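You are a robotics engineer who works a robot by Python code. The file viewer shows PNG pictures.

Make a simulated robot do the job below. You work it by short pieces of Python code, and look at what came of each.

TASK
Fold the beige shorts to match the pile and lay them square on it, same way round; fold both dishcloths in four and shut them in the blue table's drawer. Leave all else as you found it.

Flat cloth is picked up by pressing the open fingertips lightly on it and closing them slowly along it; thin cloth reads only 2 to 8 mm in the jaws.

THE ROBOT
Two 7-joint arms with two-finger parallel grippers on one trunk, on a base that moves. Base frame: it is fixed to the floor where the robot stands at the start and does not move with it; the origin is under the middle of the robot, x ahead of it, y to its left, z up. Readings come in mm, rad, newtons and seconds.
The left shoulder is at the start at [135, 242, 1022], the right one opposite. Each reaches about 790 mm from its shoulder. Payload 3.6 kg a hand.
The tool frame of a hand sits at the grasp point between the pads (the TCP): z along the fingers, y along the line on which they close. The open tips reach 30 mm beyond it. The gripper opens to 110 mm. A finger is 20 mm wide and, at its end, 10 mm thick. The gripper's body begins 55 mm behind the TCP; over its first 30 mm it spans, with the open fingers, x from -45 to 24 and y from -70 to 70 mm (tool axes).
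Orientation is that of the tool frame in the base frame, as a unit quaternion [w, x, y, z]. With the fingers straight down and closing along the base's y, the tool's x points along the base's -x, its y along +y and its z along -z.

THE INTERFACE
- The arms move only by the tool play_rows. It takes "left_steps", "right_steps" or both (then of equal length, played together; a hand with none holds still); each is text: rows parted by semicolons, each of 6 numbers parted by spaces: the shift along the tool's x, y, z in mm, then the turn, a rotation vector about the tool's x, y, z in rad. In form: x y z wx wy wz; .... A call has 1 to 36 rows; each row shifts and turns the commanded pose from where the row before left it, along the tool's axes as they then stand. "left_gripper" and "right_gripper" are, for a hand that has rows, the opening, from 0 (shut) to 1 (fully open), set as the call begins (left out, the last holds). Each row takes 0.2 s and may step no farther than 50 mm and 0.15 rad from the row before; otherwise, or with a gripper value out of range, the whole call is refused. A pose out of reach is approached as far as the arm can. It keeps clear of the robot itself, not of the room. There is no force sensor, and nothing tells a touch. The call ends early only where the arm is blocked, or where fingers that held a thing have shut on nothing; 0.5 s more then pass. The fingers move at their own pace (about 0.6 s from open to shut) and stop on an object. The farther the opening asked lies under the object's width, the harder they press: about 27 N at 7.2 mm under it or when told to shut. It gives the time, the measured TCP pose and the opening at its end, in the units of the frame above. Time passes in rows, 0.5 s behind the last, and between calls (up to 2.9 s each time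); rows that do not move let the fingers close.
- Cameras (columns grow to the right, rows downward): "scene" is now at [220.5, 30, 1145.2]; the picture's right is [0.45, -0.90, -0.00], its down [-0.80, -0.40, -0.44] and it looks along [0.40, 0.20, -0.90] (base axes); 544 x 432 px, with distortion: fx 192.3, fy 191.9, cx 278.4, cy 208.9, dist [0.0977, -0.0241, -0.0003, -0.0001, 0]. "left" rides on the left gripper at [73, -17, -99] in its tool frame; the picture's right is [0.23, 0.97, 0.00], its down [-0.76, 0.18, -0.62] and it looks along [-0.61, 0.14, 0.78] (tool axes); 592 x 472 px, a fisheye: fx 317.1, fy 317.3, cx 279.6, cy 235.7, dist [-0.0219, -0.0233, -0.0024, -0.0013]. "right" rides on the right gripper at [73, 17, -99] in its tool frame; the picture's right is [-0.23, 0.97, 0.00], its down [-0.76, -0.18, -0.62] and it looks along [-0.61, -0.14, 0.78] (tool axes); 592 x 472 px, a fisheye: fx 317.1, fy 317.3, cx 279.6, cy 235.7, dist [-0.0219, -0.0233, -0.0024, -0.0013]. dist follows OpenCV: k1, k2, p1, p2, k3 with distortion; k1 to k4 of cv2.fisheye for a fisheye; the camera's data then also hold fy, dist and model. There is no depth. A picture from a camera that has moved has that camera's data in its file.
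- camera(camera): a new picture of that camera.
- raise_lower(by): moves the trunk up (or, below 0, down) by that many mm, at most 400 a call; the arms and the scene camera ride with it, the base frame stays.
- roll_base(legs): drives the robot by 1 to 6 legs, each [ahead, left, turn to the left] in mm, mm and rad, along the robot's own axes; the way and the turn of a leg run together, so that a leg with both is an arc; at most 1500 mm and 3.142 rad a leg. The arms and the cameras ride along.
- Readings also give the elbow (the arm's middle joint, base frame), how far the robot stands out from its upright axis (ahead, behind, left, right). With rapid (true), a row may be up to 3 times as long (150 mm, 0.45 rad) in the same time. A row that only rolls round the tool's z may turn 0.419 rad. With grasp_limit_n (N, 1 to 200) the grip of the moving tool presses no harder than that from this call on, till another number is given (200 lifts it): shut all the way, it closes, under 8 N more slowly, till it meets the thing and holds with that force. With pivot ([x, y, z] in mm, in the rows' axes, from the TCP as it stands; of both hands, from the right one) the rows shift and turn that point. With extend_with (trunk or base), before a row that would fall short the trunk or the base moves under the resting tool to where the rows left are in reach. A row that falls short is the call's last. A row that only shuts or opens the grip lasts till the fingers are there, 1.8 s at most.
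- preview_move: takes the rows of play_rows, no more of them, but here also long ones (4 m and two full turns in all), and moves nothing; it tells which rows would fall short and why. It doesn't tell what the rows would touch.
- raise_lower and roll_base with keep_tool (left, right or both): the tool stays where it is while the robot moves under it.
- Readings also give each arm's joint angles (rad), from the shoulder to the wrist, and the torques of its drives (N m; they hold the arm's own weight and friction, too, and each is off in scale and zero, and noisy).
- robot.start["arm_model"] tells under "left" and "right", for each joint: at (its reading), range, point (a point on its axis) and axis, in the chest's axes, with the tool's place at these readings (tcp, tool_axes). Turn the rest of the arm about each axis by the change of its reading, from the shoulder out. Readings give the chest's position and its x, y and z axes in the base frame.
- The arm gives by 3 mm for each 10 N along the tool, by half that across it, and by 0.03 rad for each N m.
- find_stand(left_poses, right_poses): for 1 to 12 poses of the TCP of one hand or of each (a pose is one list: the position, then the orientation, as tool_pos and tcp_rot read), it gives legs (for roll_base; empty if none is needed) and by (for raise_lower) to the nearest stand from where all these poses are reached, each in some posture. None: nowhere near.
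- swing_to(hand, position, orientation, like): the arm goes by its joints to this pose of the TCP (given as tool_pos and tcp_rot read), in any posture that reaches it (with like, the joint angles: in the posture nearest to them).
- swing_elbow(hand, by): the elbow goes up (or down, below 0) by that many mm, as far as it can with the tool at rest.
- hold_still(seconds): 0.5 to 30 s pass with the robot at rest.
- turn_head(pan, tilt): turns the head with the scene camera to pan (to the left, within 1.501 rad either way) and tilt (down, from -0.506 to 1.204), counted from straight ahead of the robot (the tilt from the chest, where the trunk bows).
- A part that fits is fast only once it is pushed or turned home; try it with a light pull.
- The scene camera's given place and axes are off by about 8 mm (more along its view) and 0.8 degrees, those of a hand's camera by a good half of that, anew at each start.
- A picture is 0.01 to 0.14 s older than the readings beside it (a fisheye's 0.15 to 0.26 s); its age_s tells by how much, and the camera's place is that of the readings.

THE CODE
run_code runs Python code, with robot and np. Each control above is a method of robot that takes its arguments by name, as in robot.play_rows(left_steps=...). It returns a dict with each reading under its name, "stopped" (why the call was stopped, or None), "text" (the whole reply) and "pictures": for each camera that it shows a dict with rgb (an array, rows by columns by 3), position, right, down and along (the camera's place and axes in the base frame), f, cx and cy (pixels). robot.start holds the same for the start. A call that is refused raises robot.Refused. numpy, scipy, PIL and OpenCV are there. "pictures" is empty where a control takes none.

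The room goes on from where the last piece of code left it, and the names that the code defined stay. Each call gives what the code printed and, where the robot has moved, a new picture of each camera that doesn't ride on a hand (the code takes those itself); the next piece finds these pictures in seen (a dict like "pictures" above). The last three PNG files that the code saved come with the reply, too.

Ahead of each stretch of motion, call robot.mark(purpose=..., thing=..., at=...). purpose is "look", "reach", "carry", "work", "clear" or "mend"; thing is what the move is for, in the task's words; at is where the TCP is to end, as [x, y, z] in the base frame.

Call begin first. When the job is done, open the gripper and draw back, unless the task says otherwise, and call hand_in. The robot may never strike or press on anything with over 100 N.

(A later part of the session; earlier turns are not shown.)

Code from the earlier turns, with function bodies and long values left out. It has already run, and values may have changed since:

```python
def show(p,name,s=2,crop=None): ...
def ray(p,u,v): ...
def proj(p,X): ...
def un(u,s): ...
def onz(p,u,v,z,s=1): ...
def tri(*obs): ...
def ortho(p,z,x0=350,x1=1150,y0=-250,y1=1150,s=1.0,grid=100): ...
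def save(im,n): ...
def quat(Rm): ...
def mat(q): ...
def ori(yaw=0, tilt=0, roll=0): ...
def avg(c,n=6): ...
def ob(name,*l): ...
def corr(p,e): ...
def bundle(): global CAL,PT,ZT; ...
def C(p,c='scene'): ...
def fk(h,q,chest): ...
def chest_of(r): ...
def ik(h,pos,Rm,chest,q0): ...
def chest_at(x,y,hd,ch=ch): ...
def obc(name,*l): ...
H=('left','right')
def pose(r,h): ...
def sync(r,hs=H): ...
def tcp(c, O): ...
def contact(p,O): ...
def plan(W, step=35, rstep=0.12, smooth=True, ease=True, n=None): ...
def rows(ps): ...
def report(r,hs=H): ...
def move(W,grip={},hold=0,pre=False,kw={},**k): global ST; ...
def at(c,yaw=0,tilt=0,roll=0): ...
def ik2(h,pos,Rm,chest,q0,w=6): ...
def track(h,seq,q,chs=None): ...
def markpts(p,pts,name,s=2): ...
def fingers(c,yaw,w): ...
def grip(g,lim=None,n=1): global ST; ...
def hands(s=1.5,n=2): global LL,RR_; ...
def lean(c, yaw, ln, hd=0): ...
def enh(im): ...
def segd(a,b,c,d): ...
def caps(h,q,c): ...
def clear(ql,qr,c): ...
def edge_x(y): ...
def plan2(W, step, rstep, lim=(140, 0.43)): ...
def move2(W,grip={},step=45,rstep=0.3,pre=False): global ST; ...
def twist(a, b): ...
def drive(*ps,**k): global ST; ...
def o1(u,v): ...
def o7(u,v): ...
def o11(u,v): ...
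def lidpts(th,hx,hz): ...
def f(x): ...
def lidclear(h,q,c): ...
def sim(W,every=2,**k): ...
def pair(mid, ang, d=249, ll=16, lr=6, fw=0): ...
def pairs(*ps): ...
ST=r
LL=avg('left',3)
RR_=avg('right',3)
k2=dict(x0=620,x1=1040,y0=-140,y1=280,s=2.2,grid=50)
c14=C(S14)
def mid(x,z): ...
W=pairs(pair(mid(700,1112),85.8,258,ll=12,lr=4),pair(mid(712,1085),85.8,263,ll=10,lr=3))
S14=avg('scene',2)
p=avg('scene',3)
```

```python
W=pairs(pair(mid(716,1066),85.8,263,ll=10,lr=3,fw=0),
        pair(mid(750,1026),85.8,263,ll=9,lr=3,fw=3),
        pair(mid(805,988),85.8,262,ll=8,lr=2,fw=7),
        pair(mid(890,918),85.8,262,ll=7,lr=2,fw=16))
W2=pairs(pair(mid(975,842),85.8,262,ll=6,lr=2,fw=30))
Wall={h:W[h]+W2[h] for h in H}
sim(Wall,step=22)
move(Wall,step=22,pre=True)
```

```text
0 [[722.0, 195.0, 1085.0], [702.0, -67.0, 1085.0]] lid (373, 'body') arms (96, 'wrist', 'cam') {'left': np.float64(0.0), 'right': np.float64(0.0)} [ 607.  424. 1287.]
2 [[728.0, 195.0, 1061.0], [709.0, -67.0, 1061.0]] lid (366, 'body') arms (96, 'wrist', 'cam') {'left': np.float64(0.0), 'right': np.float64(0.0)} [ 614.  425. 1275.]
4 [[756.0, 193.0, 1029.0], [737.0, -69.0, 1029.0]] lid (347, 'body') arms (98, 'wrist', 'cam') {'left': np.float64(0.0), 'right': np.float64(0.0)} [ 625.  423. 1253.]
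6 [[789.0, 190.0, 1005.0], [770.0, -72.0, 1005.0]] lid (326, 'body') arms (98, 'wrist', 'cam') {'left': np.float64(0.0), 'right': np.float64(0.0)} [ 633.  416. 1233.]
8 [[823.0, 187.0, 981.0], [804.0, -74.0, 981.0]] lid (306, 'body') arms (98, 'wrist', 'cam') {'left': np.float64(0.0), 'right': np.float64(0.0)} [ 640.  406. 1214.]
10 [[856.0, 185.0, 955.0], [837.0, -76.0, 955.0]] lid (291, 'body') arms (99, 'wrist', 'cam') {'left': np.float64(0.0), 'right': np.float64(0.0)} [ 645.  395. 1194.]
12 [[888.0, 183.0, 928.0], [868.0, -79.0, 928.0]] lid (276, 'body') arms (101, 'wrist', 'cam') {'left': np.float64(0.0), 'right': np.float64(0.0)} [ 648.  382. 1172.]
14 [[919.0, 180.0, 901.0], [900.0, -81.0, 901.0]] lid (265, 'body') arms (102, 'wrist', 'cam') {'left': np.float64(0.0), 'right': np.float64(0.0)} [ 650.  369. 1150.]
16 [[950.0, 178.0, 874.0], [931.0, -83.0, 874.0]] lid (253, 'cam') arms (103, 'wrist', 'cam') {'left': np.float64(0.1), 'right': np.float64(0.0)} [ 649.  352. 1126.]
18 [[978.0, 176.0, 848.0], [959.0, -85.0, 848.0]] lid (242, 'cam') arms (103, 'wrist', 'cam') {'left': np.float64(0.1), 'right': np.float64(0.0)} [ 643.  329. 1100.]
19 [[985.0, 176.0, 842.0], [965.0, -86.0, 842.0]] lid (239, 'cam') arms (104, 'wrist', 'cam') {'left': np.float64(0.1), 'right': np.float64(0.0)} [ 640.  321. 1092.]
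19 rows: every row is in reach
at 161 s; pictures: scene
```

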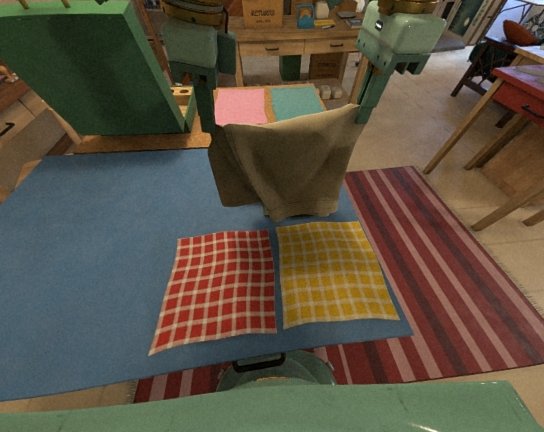

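```python
robot.mark(purpose='carry',thing='beige shorts',at=[960,45,865])
W=pairs(pair(mid(718,1066),85.8,263,ll=10,lr=3,fw=0),
        pair(mid(752,1030),85.8,263,ll=9,lr=3,fw=3),
        pair(mid(815,982),85.8,262,ll=8,lr=2,fw=8))
move(W,step=18)
p=avg('scene',3); show(p,'s.png',3,(150,60,420,300)); hands(1.3,2)
```

```text
left tcp [ 819.3  182.7 1012.4] tip [823.3 176.8 981.6] err [-0.9 -0.8  1. ] rot err 0.006 open 3.2 q [ 1.92  0.26 -1.61  1.29 -2.31  2.07  1.95] tau [18.2  1.6  7.  -0.8 -0.4  0.   0. ]
right tcp [ 800.9  -74.4 1012.8] tip [804.7 -80.3 982.9] err [-0.3  0.2  1.1] rot err 0.004 open 5.9 q [ 2.12  0.48 -1.93  1.36 -1.76  1.6  -1.29] tau [17.   0.7  6.6 -2.8 -0.1 -0.2 -0.1]
at 164 s; pictures: scene, s.png, h.png
```

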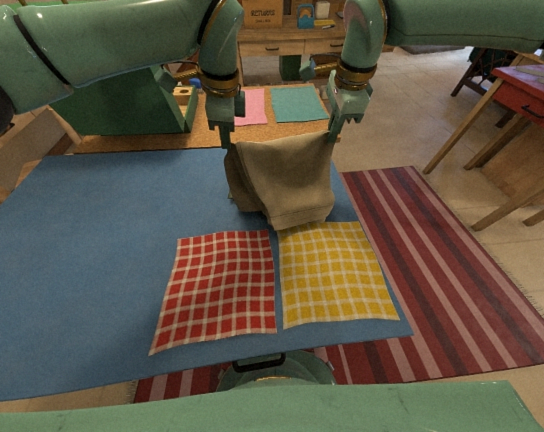

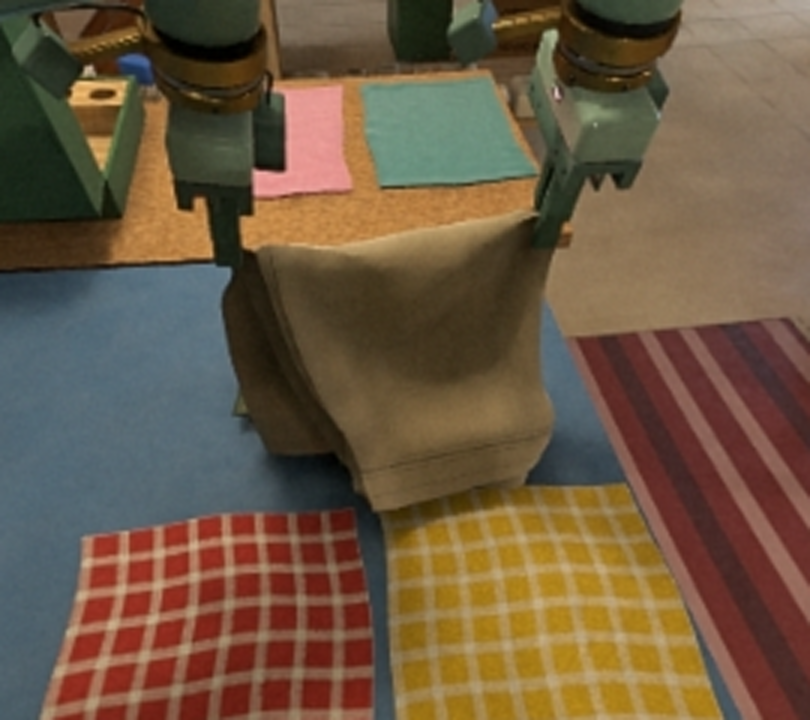

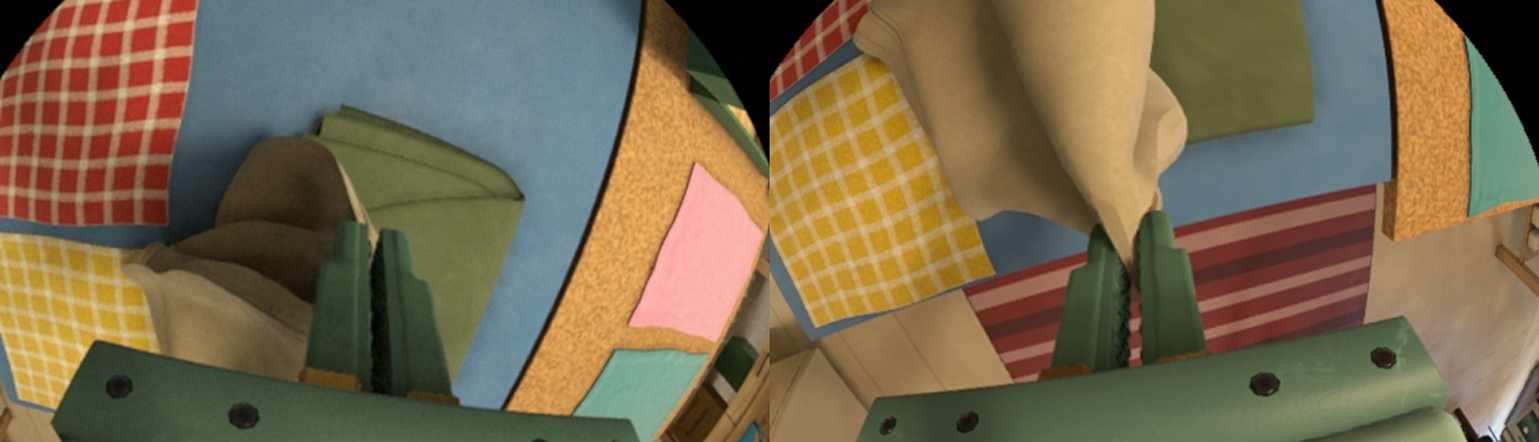

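```python
W=pairs(pair(mid(890,920),85.8,262,ll=7,lr=2,fw=17),
        pair(mid(965,850),85.8,262,ll=6,lr=2,fw=29))
move(W,step=18)
p=avg('scene',3); show(p,'s.png',4,(190,80,380,260)); hands(1.3,2)
save(ortho(C(p),815,600,1150,-250,350,1.5,50),'o.png')
```

```text
left tcp [958.8 173.  878. ] tip [973.3 165.1 851.1] err [-1.1 -1.3  1.9] rot err 0.005 open 3.2 q [ 1.6   0.05 -1.57  0.7  -2.5   1.37  2.05] tau [20.5  0.7  4.5  0.6 -0.7 -0.3  0. ]
right tcp [940.6 -84.2 878.5] tip [955.  -90.8 852.2] err [-0.2  0.7  2.3] rot err 0.007 open 5.6 q [ 1.71  0.23 -1.86  0.78 -1.92  1.02 -1.26] tau [19.6  1.3  5.5 -2.6 -0.2 -0.5 -0.1]
at 167 s; pictures: scene, s.png, h.png, o.png
```

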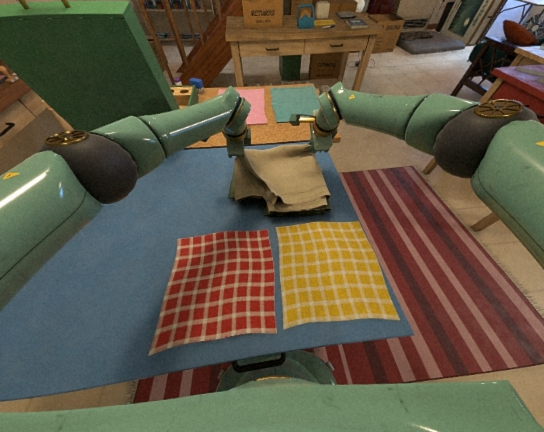

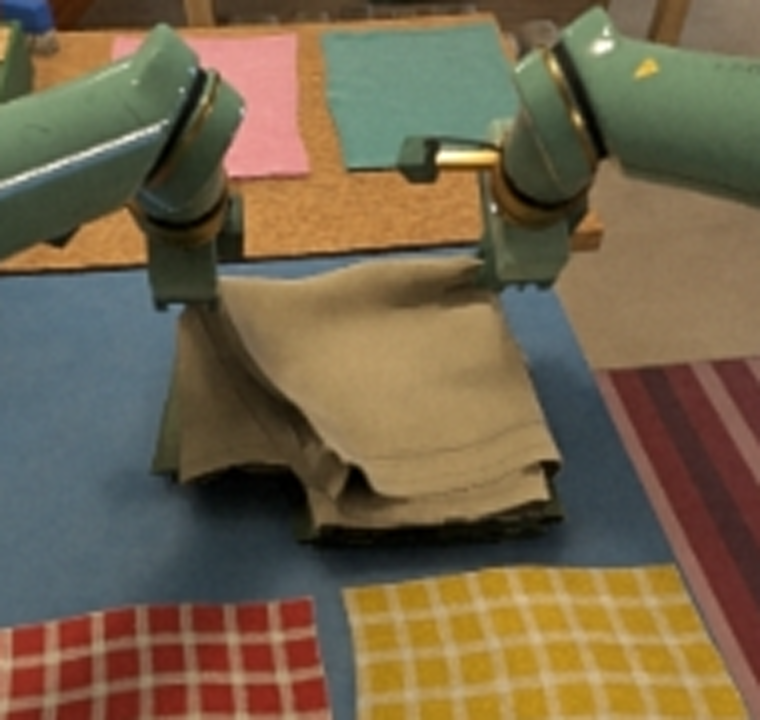

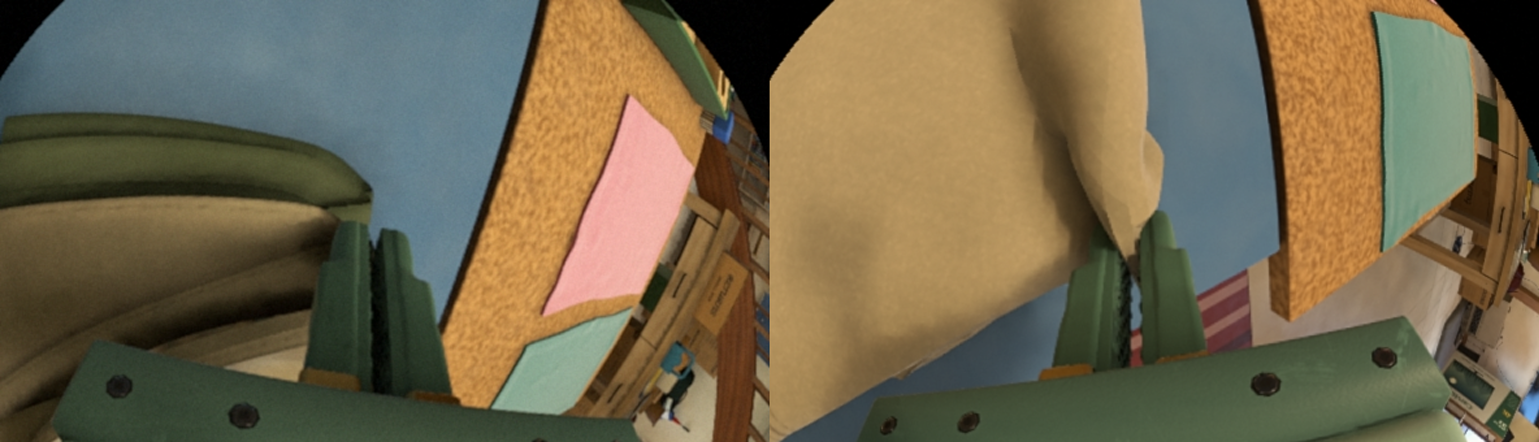

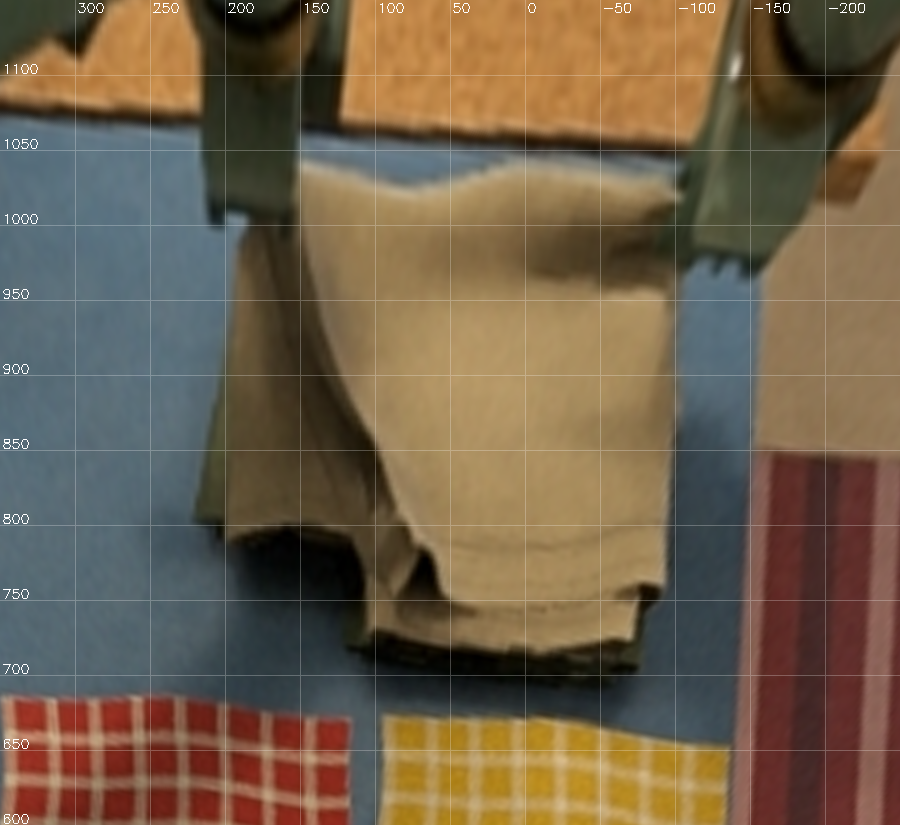

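```python
W=pairs(pair(mid(981,829),85.8,263,ll=6,lr=2,fw=33))
move(W,step=14,pre=True)
move(W,step=14)
p=avg('scene',3); show(p,'s.png',4,(190,80,380,260)); hands(1.3,2)
save(ortho(C(p),822,600,1150,-250,350,1.5,50),'o.png')
```

```text
3 rows: every row is in reach
left tcp [972.4 173.6 855.6] tip [988.8 165.5 829.8] err [-1.8 -0.2  1.6] rot err 0.005 open 3.2 q [ 1.58  0.01 -1.65  0.61 -2.45  1.2   2.13] tau [20.4  1.9  3.8 -0.7 -0.9 -0.2 -0. ]
right tcp [954.8 -88.7 860.4] tip [971.2 -94.5 835.3] err [-0.2 -2.3  6.3] rot err 0.017 open 5.8 q [ 1.65  0.2  -1.84  0.7  -1.95  0.9  -1.22] tau [15.6  1.9  3.2 -3.5 -0.6 -0.4 -0.1]
at 168 s; pictures: scene, s.png, h.png, o.png
```

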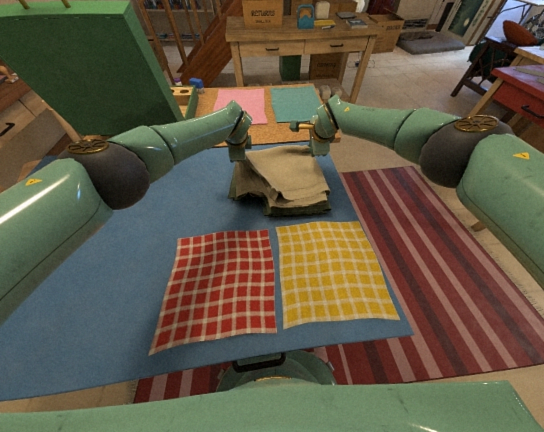

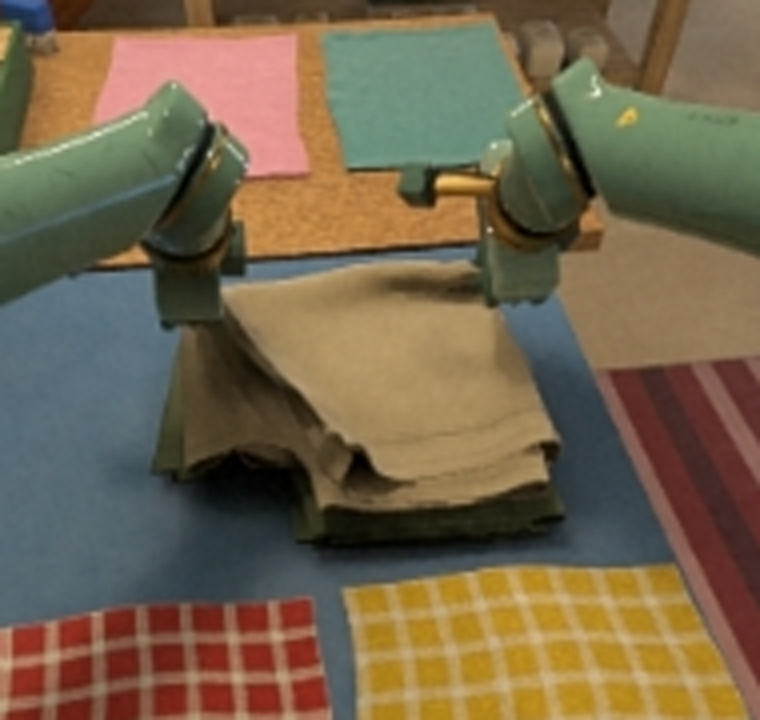

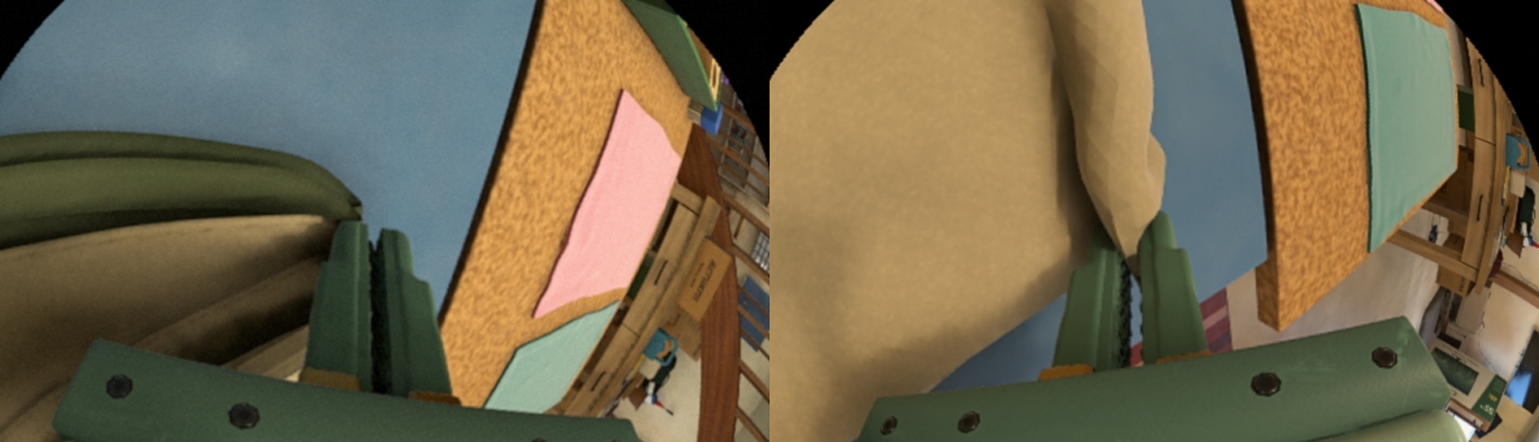

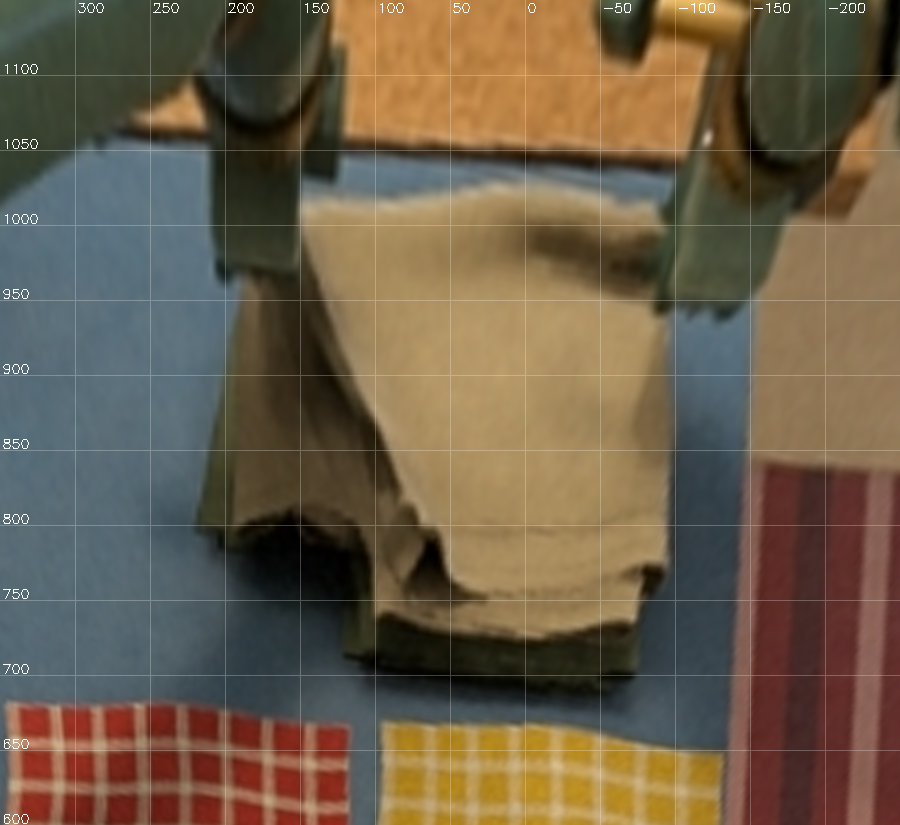

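```python
robot.mark(purpose='clear',thing='beige shorts',at=[915,50,965])
W=pairs(pair(mid(984,839),85.8,265,ll=6,lr=2,fw=33))
move(W,grip={'left':22,'right':24},step=6,hold=1,ease=False)
W=pairs(pair(mid(975,880),85.8,280,ll=6,lr=2,fw=31),pair(mid(925,940),85.8,290,ll=6,lr=2,fw=22))
move(W,step=25)
p=avg('scene',3); show(p,'s.png',4,(190,80,380,260)); hands(1.3,2)
save(ortho(C(p),825,600,1150,-250,350,1.5,50),'o.png')
```

```text
left tcp [978.6 173.5 863.9] tip [994.9 165.4 838.1] err [ 1.3 -1.  -0.1] rot err 0.005 open 22.3 q [ 1.59 -0.01 -1.64  0.55 -2.43  1.2   2.08] tau [20.6 -0.4  3.7  0.2 -0.5 -0.4  0. ]
right tcp [959.6 -86.8 864.5] tip [975.9 -92.4 839.4] err [1.7 0.9 0.4] rot err 0.013 open 23.8 q [ 1.66  0.17 -1.83  0.64 -1.93  0.91 -1.26] tau [18.5  0.1  4.2 -1.8  0.1 -0.5  0. ]
left tcp [926.5 190.6 966.9] tip [937.6 182.9 938.3] err [ 2.3 -0.4 -0.8] rot err 0.005 open 22.2 q [ 1.83  0.19 -1.68  0.96 -2.31  1.62  1.98] tau [20.4  0.1  5.9 -0.7 -0.3 -0.2 -0.1]
right tcp [905.9 -95.8 967. ] tip [ 916.9 -102.   939. ] err [ 2.8  0.4 -0.8] rot err 0.005 open 23.8 q [ 1.92  0.34 -1.88  0.98 -1.85  1.3  -1.35] tau [17.6 -0.4  6.2 -2.7  0.1 -0.3 -0. ]
at 172 s; pictures: scene, s.png, h.png, o.png
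```

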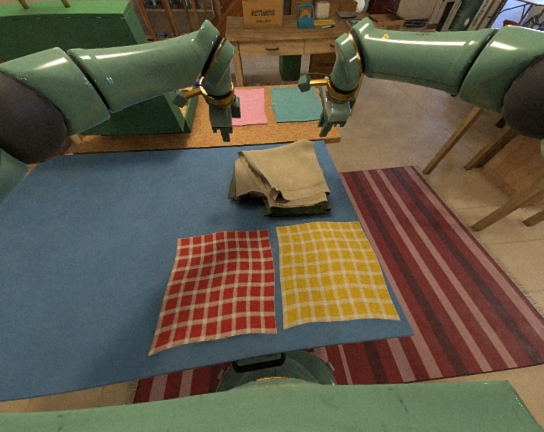

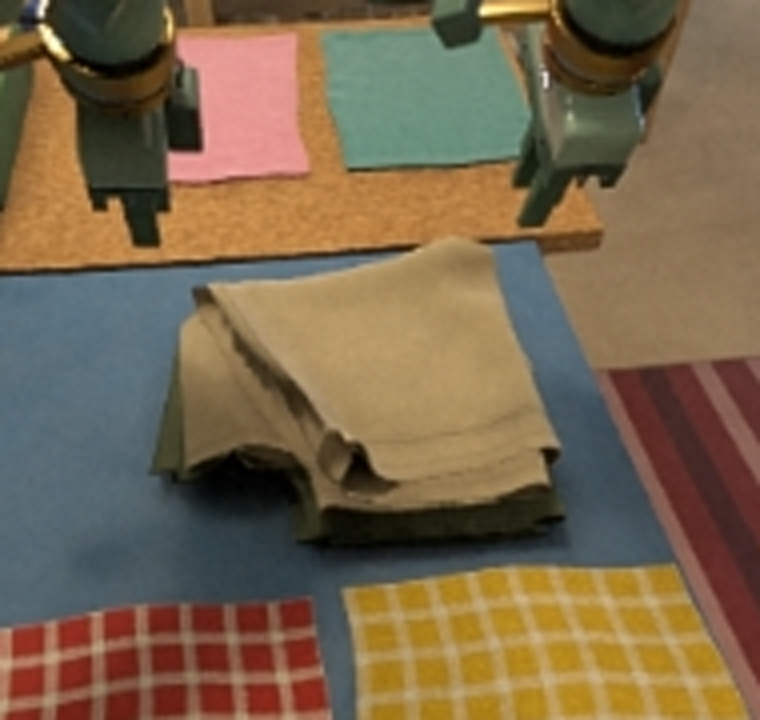

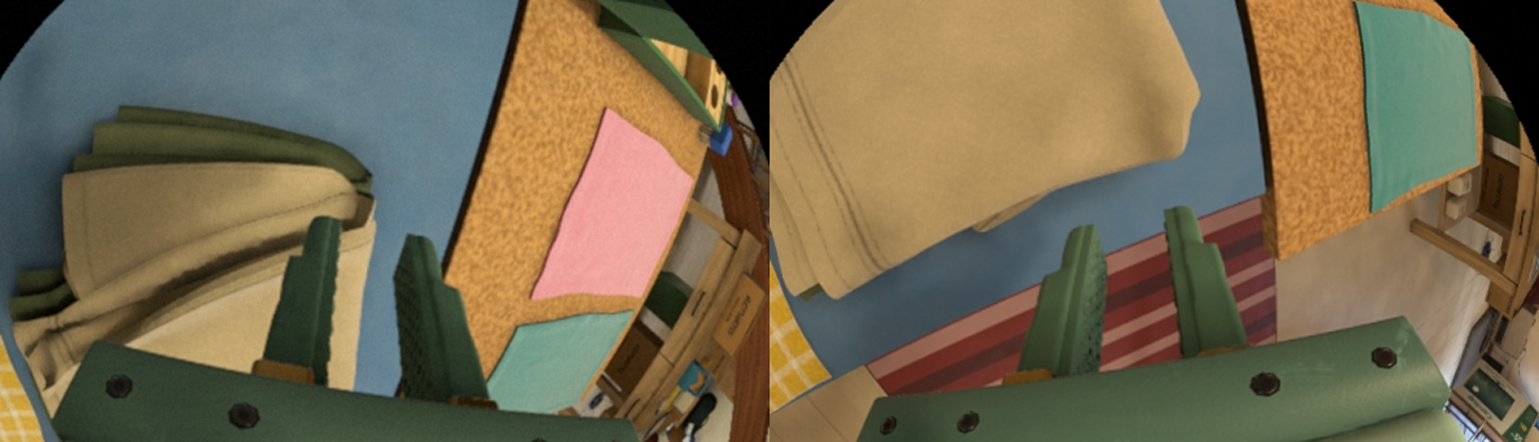

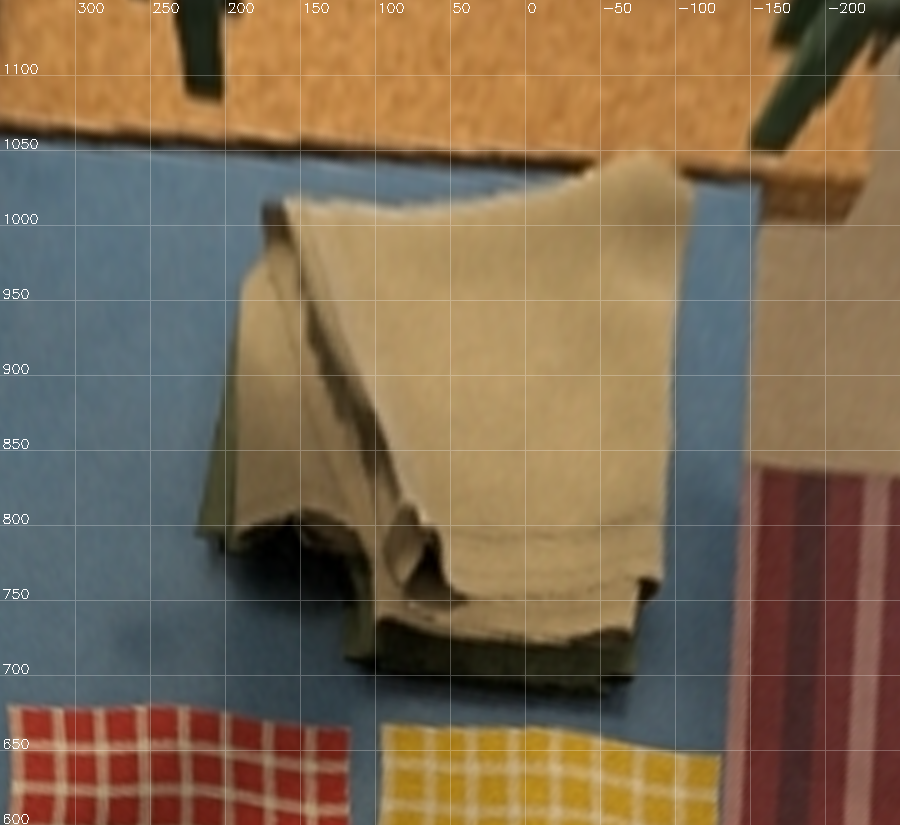

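```python
p=avg('scene',8); show(p,'s.png',8,(222,130,342,225))
LL=avg('left',4); RR_=avg('right',4)
show(LL,'l.png',3.2,(0,60,320,360))
show(RR_,'r.png',2.5,(0,0,400,320))
```

```text
at 172 s; pictures: s.png, l.png, r.png
```

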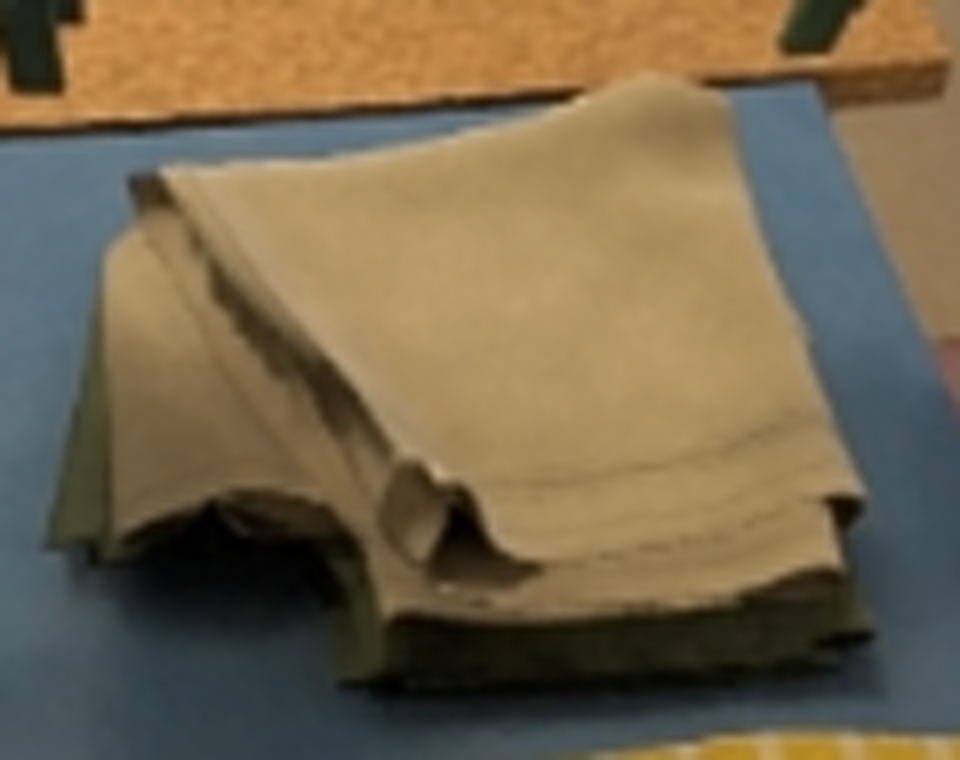

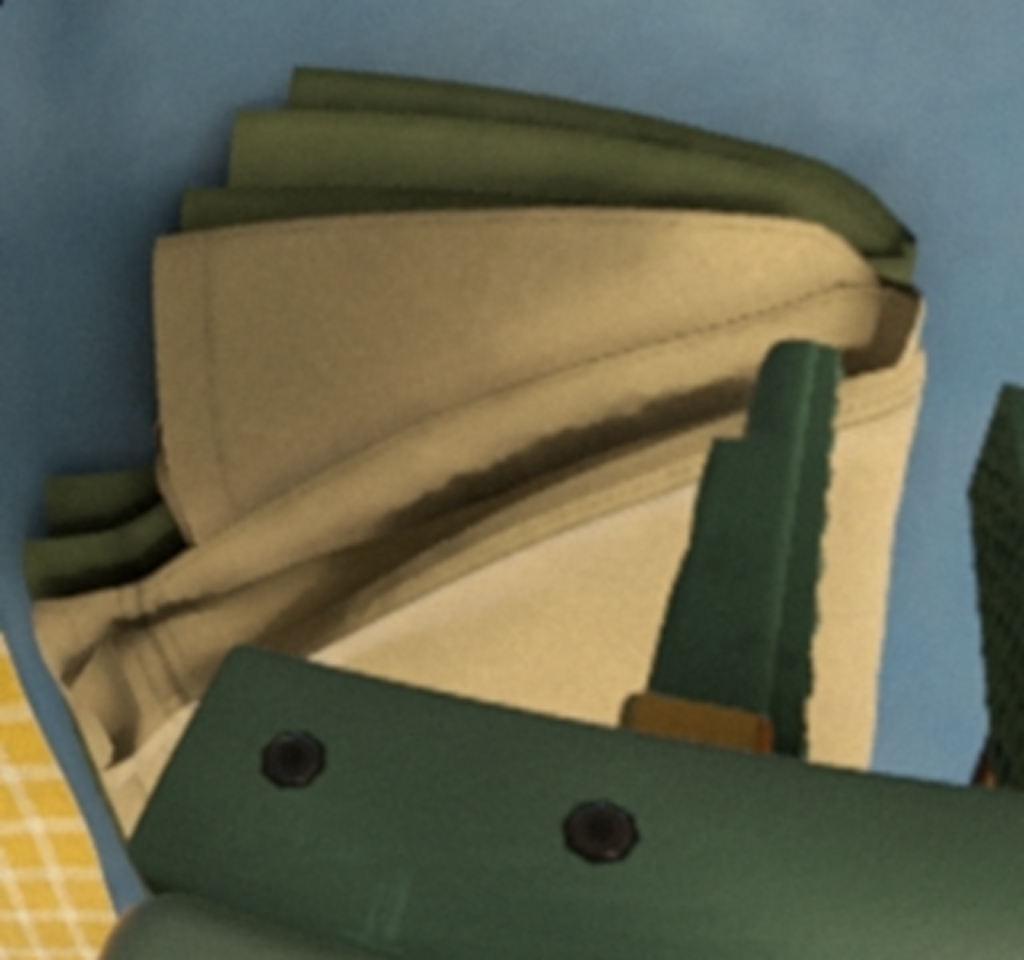

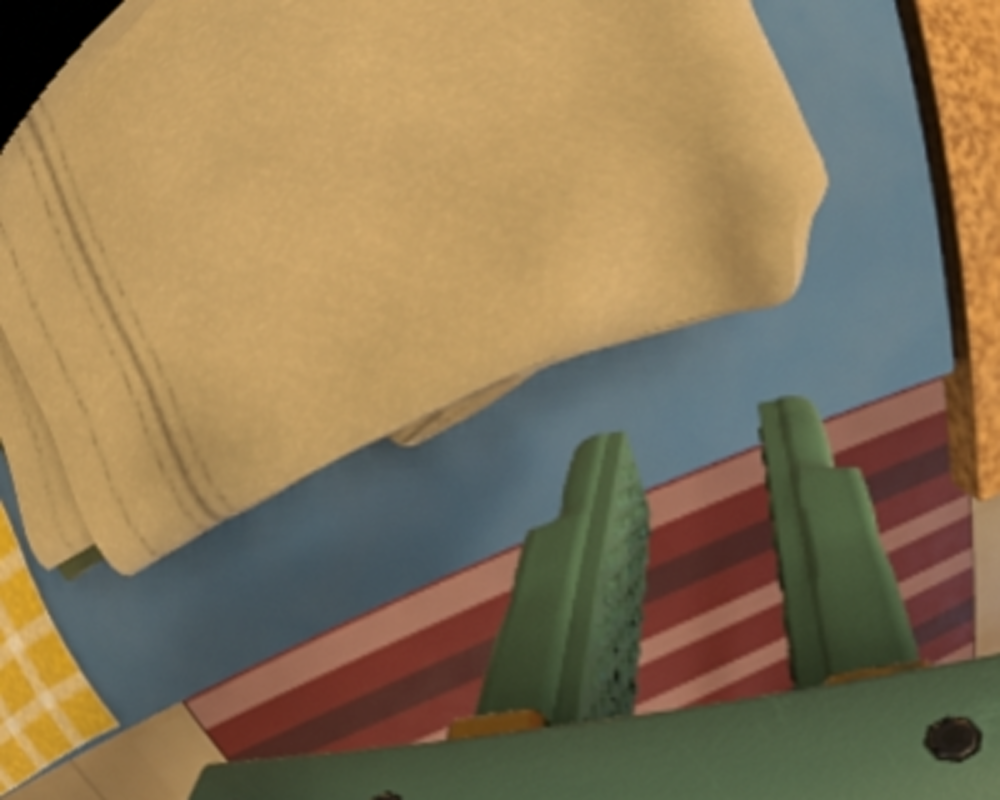

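```python
S=C(p); Lc=C(LL,'left'); Rc=C(RR_,'right')
def sc(u,v): return (S,222+(u+.5)/8-.5,130+(v+.5)/8-.5,1)
def lc(u,v): return (Lc,(u+.5)/3.2-.5,60+(v+.5)/3.2-.5,1)
def rc(u,v): return (Rc,(u+.5)/2.5-.5,(v+.5)/2.5-.5,1)
for n,a,b in [('low waist corner',sc(385,615),lc(35,602)),('top waist corner',sc(425,565),lc(70,680)),('ridge',sc(455,487),lc(112,765)),('hem corner',sc(115,543),lc(157,238)),
 ('fold left',sc(130,180),lc(882,280)),('fold left2',sc(160,168),lc(922,300)),('bulge',sc(655,75),rc(826,180)),('far right',sc(733,105),rc(795,297)),('top waist right',sc(862,497),rc(125,575)),('low waist right',sc(845,572),rc(50,570)),
 ('olive hem',sc(48,545),lc(295,68)),('olive waist',sc(335,680),lc(48,478))]:
    print(n,tri(a,b))
```

```text
low waist corner (array([737.6,  99.2, 826.7]), [0.3, 0.3])
top waist corner (array([747.7,  81.9, 840.2]), [1.0, 1.0])
ridge (array([762.7,  68.6, 862.3]), [0.4, 0.4])
hem corner (array([797.6, 193.8, 818.3]), [0.8, 0.8])
fold left (array([979.8, 176.1, 844.1]), [4.1, 4.1])
fold left2 (array([999.1, 164.7, 833.2]), [6.2, 6.2])
bulge (array([1009.1,  -69.2,  850.8]), [1.2, 1.2])
far right (array([ 992.7, -104.6,  841.4]), [0.3, 0.3])
top waist right (array([753.9, -86.5, 835.2]), [1.6, 1.6])
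low waist right (array([724. , -70.4, 829.8]), [1.3, 1.3])
olive hem (array([830.2, 225.7, 785.8]), [0.3, 0.3])
olive waist (array([737.4, 119.4, 791.8]), [0.6, 0.6])
at 172 s; pictures: none, as the robot has not moved
```

```python
W={'left':[lean([850,125,935],236,5,-68),lean([782,78,900],203,0,-68)]}
pl=plan(W,step=30,rstep=0.14); c=chest_of(ST); q=ST['left_joint angles']; qr=ST['right_joint angles']
for P_,O in pl['left']:
    q,e=ik2('left',P_,O,c,q); print((P_+30*O[:,2]).round(),round(e,1),clear(q,qr,c),lidclear('left',q,c),np.round(q,2))
for P_,O in [lean([778,74,846],202,0,-68),lean([757,98,843],198,35,-72)]:
    q,e=ik2('left',P_,O,c,q); print((P_+30*O[:,2]).round(),round(e,1),clear(q,qr,c),lidclear('left',q,c),np.round(q,2))
move(W,step=30,rstep=0.14,pre=True)
```

```text
[936. 193. 940.] 0.0 (131, 'wrist', 'cam') (242, 'body') [ 1.91  0.17 -1.84  0.97 -2.12  1.53  2.03]
[928. 187. 940.] 0.0 (127, 'wrist', 'cam') (246, 'cam') [ 1.91  0.17 -1.84  0.97 -2.08  1.53  1.98]
[915. 175. 939.] 0.0 (119, 'body', 'cam') (250, 'cam') [ 1.91  0.17 -1.82  0.98 -2.04  1.55  1.88]
[898. 161. 938.] 0.0 (104, 'body', 'cam') (254, 'cam') [ 1.9   0.16 -1.79  0.98 -2.    1.59  1.75]
[880. 147. 937.] 0.0 (89, 'body', 'cam') (260, 'cam') [ 1.9   0.14 -1.77  0.96 -1.95  1.64  1.62]
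[863. 134. 936.] 0.0 (76, 'body', 'cam') (266, 'cam') [ 1.89  0.12 -1.75  0.94 -1.92  1.69  1.48]
[846. 122. 935.] 0.0 (63, 'body', 'cam') (275, 'cam') [ 1.88  0.09 -1.74  0.92 -1.89  1.73  1.36]
[831. 111. 931.] 0.0 (53, 'body', 'cam') (290, 'cam') [ 1.88  0.08 -1.74  0.96 -1.9   1.74  1.28]
[816. 101. 923.] 0.0 (49, 'body', 'cam') (306, 'cam') [ 1.87  0.06 -1.75  1.   -1.91  1.74  1.2 ]
[801.  90. 914.] 0.0 (52, 'body', 'cam') (325, 'cam') [ 1.86  0.04 -1.75  1.04 -1.92  1.74  1.13]
[789.  82. 905.] 0.0 (60, 'body', 'cam') (341, 'cam') [ 1.85  0.03 -1.76  1.06 -1.93  1.74  1.07]
[782.  78. 900.] 0.0 (66, 'body', 'cam') (350, 'cam') [ 1.85  0.01 -1.76  1.08 -1.94  1.74  1.04]
[778.  74. 846.] 0.0 (71, 'wrist', 'cam') (363, 'cam') [ 1.74 -0.   -1.78  1.05 -1.98  1.65  1.07]
[757.  98. 843.] 0.1 (174, 'body', 'cam') (352, 'cam') [ 1.59  0.53 -1.69  1.74 -2.08  0.92  1.48]
11 rows: every row is in reach
at 172 s; pictures: scene
```

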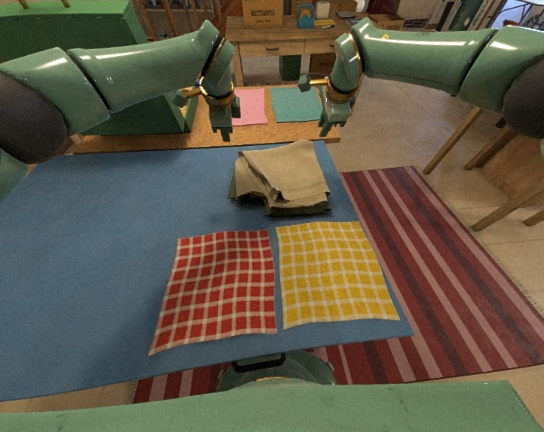

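```python
robot.mark(purpose='mend',thing='beige shorts',at=[778,74,876])
move(W,grip={'left':44},step=30,rstep=0.14)
p2=avg('scene',3); LL=avg('left',3); RR_=avg('right',3)
show(LL,'l.png',2); show(p2,'s.png',6,(222,110,352,225))
```

```text
left tcp [783.8  77.8 928.8] tip [783.   77.3 898.8] err [ 1.8 -0.2 -1.2] rot err 0.006 open 44.2 q [ 1.82  0.02 -1.73  1.08 -1.99  1.76  1.03] tau [18.9  0.9  6.7 -0.7  0.1  0.1 -0.1]
at 174 s; pictures: scene, l.png, s.png
```

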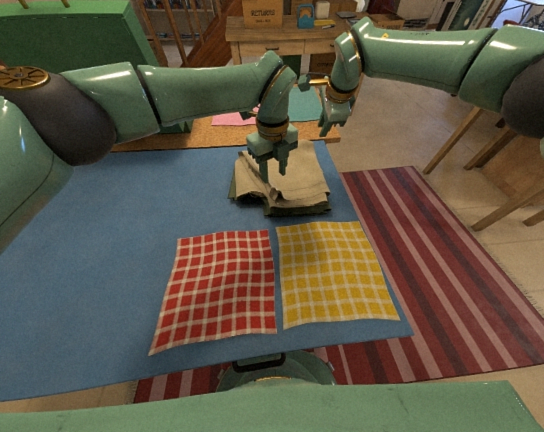

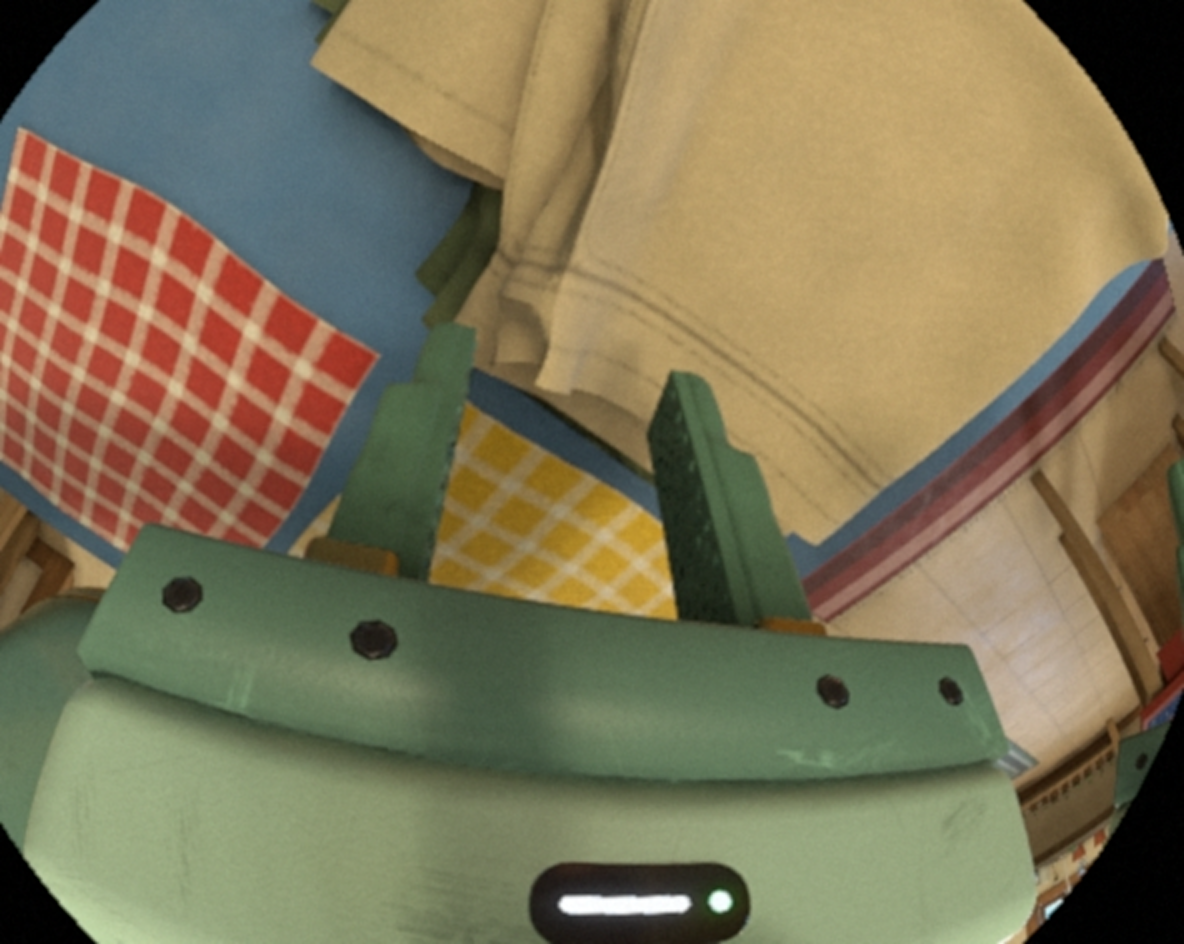

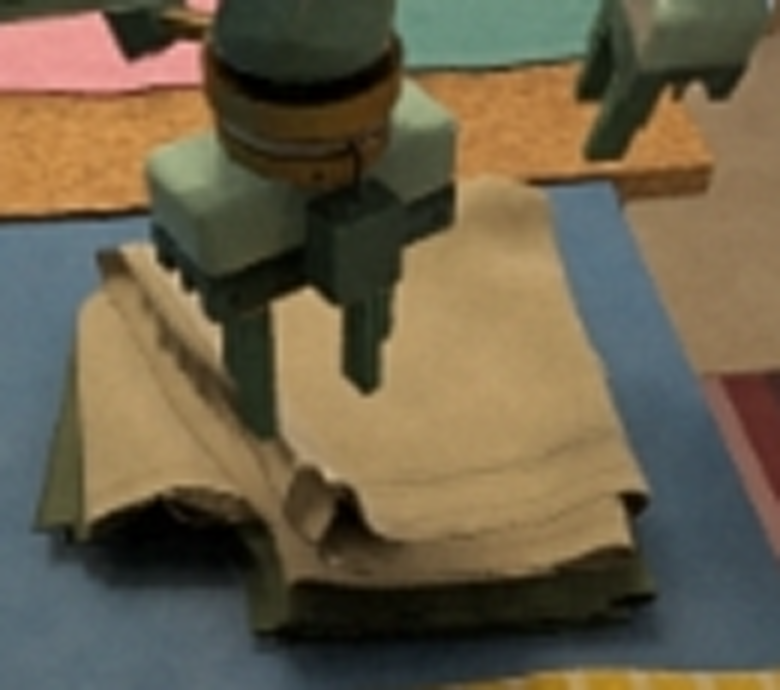

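```python
S2=C(p2); L2=C(LL,'left')
def sc2(u,v): return (S2,222+(u+.5)/6-.5,110+(v+.5)/6-.5,1)
def l2(u,v): return (L2,u,v,2)
for n,a,b in [('peak',sc2(335,485),l2(538,382)),('peak2',sc2(353,486),l2(572,392)),('loop',sc2(302,468),l2(530,303)),('loop2',sc2(285,505),l2(500,295)),('vertex',sc2(318,545),l2(497,360)),('low waist',sc2(293,580),l2(462,345))]:
    print(n,tri(a,b))
pts=[[778,74,860],[778,74,846],[770,95,846],[786,54,846],[800,82,858],[830,94,856],[757,98,843],[738,99,827]]
markpts(L2,pts,'l.png',2)
```

```text
peak (array([762.8,  71.2, 862.7]), [0.8, 0.8])
peak2 (array([764.4,  60.9, 859.3]), [2.1, 2.1])
loop (array([780.9,  85.5, 857.8]), [0.6, 0.6])
loop2 (array([772.2,  93.8, 843. ]), [1.5, 1.5])
vertex (array([749.2,  80.9, 837.1]), [2.1, 2.1])
low waist (array([740.5,  93.4, 823.9]), [3.7, 3.7])
at 174 s; pictures: l.png
```

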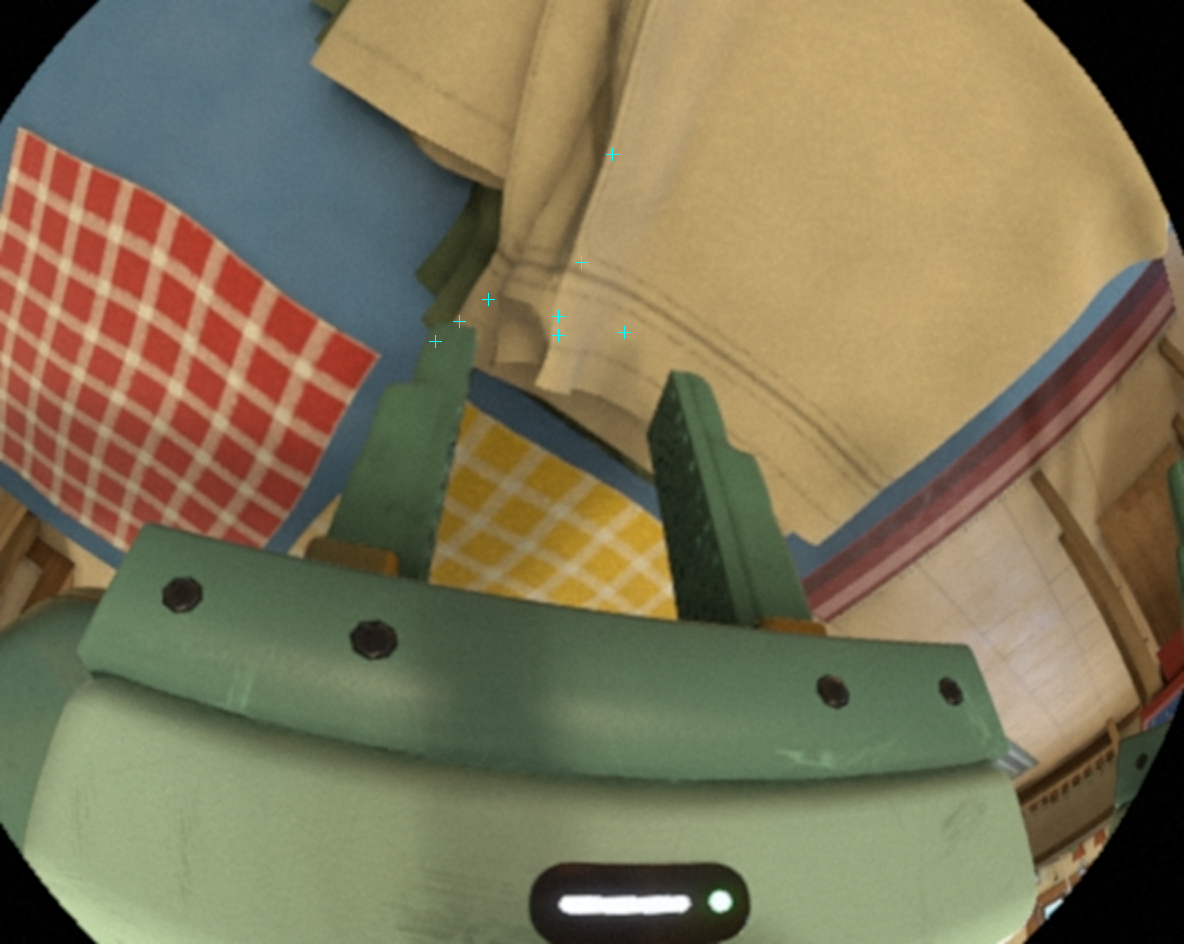

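```python
robot.mark(purpose='mend',thing='beige shorts',at=[770,112,870])
move({'left':[lean([791,79,846],202,0,-68)]},step=22)
grip({'left':0},lim=15)
LL=avg('left',2); show(LL,'l.png',2,(100,0,500,330))
```

```text
left tcp [793.2  77.9 875.5] tip [792.9  77.8 845.5] err [ 2.2 -1.1 -0.5] rot err 0.003 open 44.2 q [ 1.72 -0.02 -1.75  0.98 -2.01  1.68  1.  ] tau [18.3  0.5  6.  -0.1 -0.1 -0.1  0. ]
left tcp [793.7  78.6 874.9] tip [793.6  78.4 844.9] err [ 2.7 -0.4 -1.1] rot err 0.005 open 3.1 q [ 1.72 -0.01 -1.75  0.98 -2.01  1.67  1.  ] tau [18.6  0.2  6.  -0.5  0.   0.  -0.1]
dt 2.6
at 178 s; pictures: scene, l.png
```

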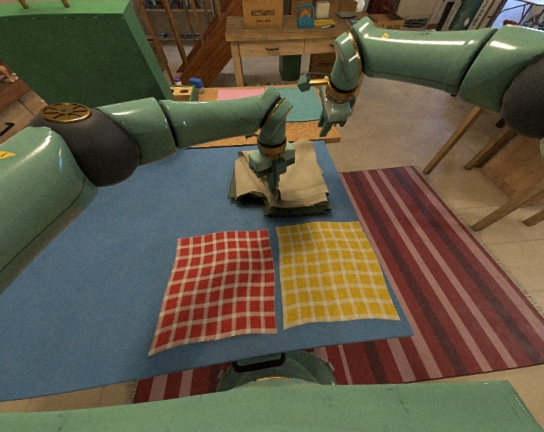

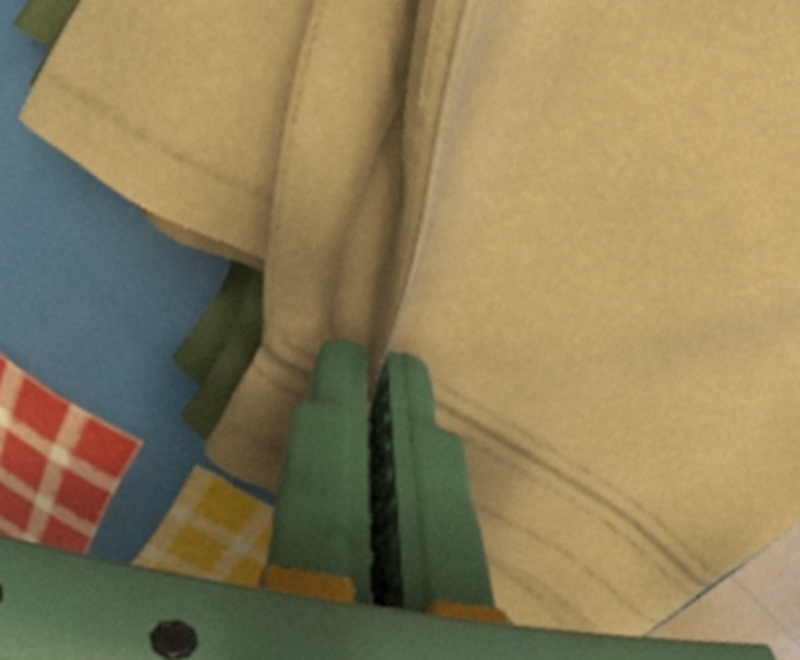

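```python
W={'left':[lean([781,93,847],200,16,-70),lean([771,105,842],198,33,-72)]}
move(W,step=10,rstep=0.1,pre=True)
move(W,step=10,rstep=0.1)
p2=avg('scene',3); LL=avg('left',3); RR_=avg('right',3)
show(LL,'l.png',2,(60,0,560,330)); show(p2,'s.png',6,(222,110,352,225)); show(RR_,'r.png',2,(0,0,400,320))
```

```text
7 rows: every row is in reach
left tcp [768.4 120.1 866.8] tip [772.9 104.3 841.7] err [ 2.4 -0.4 -0.4] rot err 0.004 open 3.1 q [ 1.47  0.51 -1.51  1.67 -2.15  1.1   1.31] tau [16.2 -0.3  7.8  1.7  0.2 -0.2 -0.1]
at 180 s; pictures: scene, l.png, s.png, r.png
```

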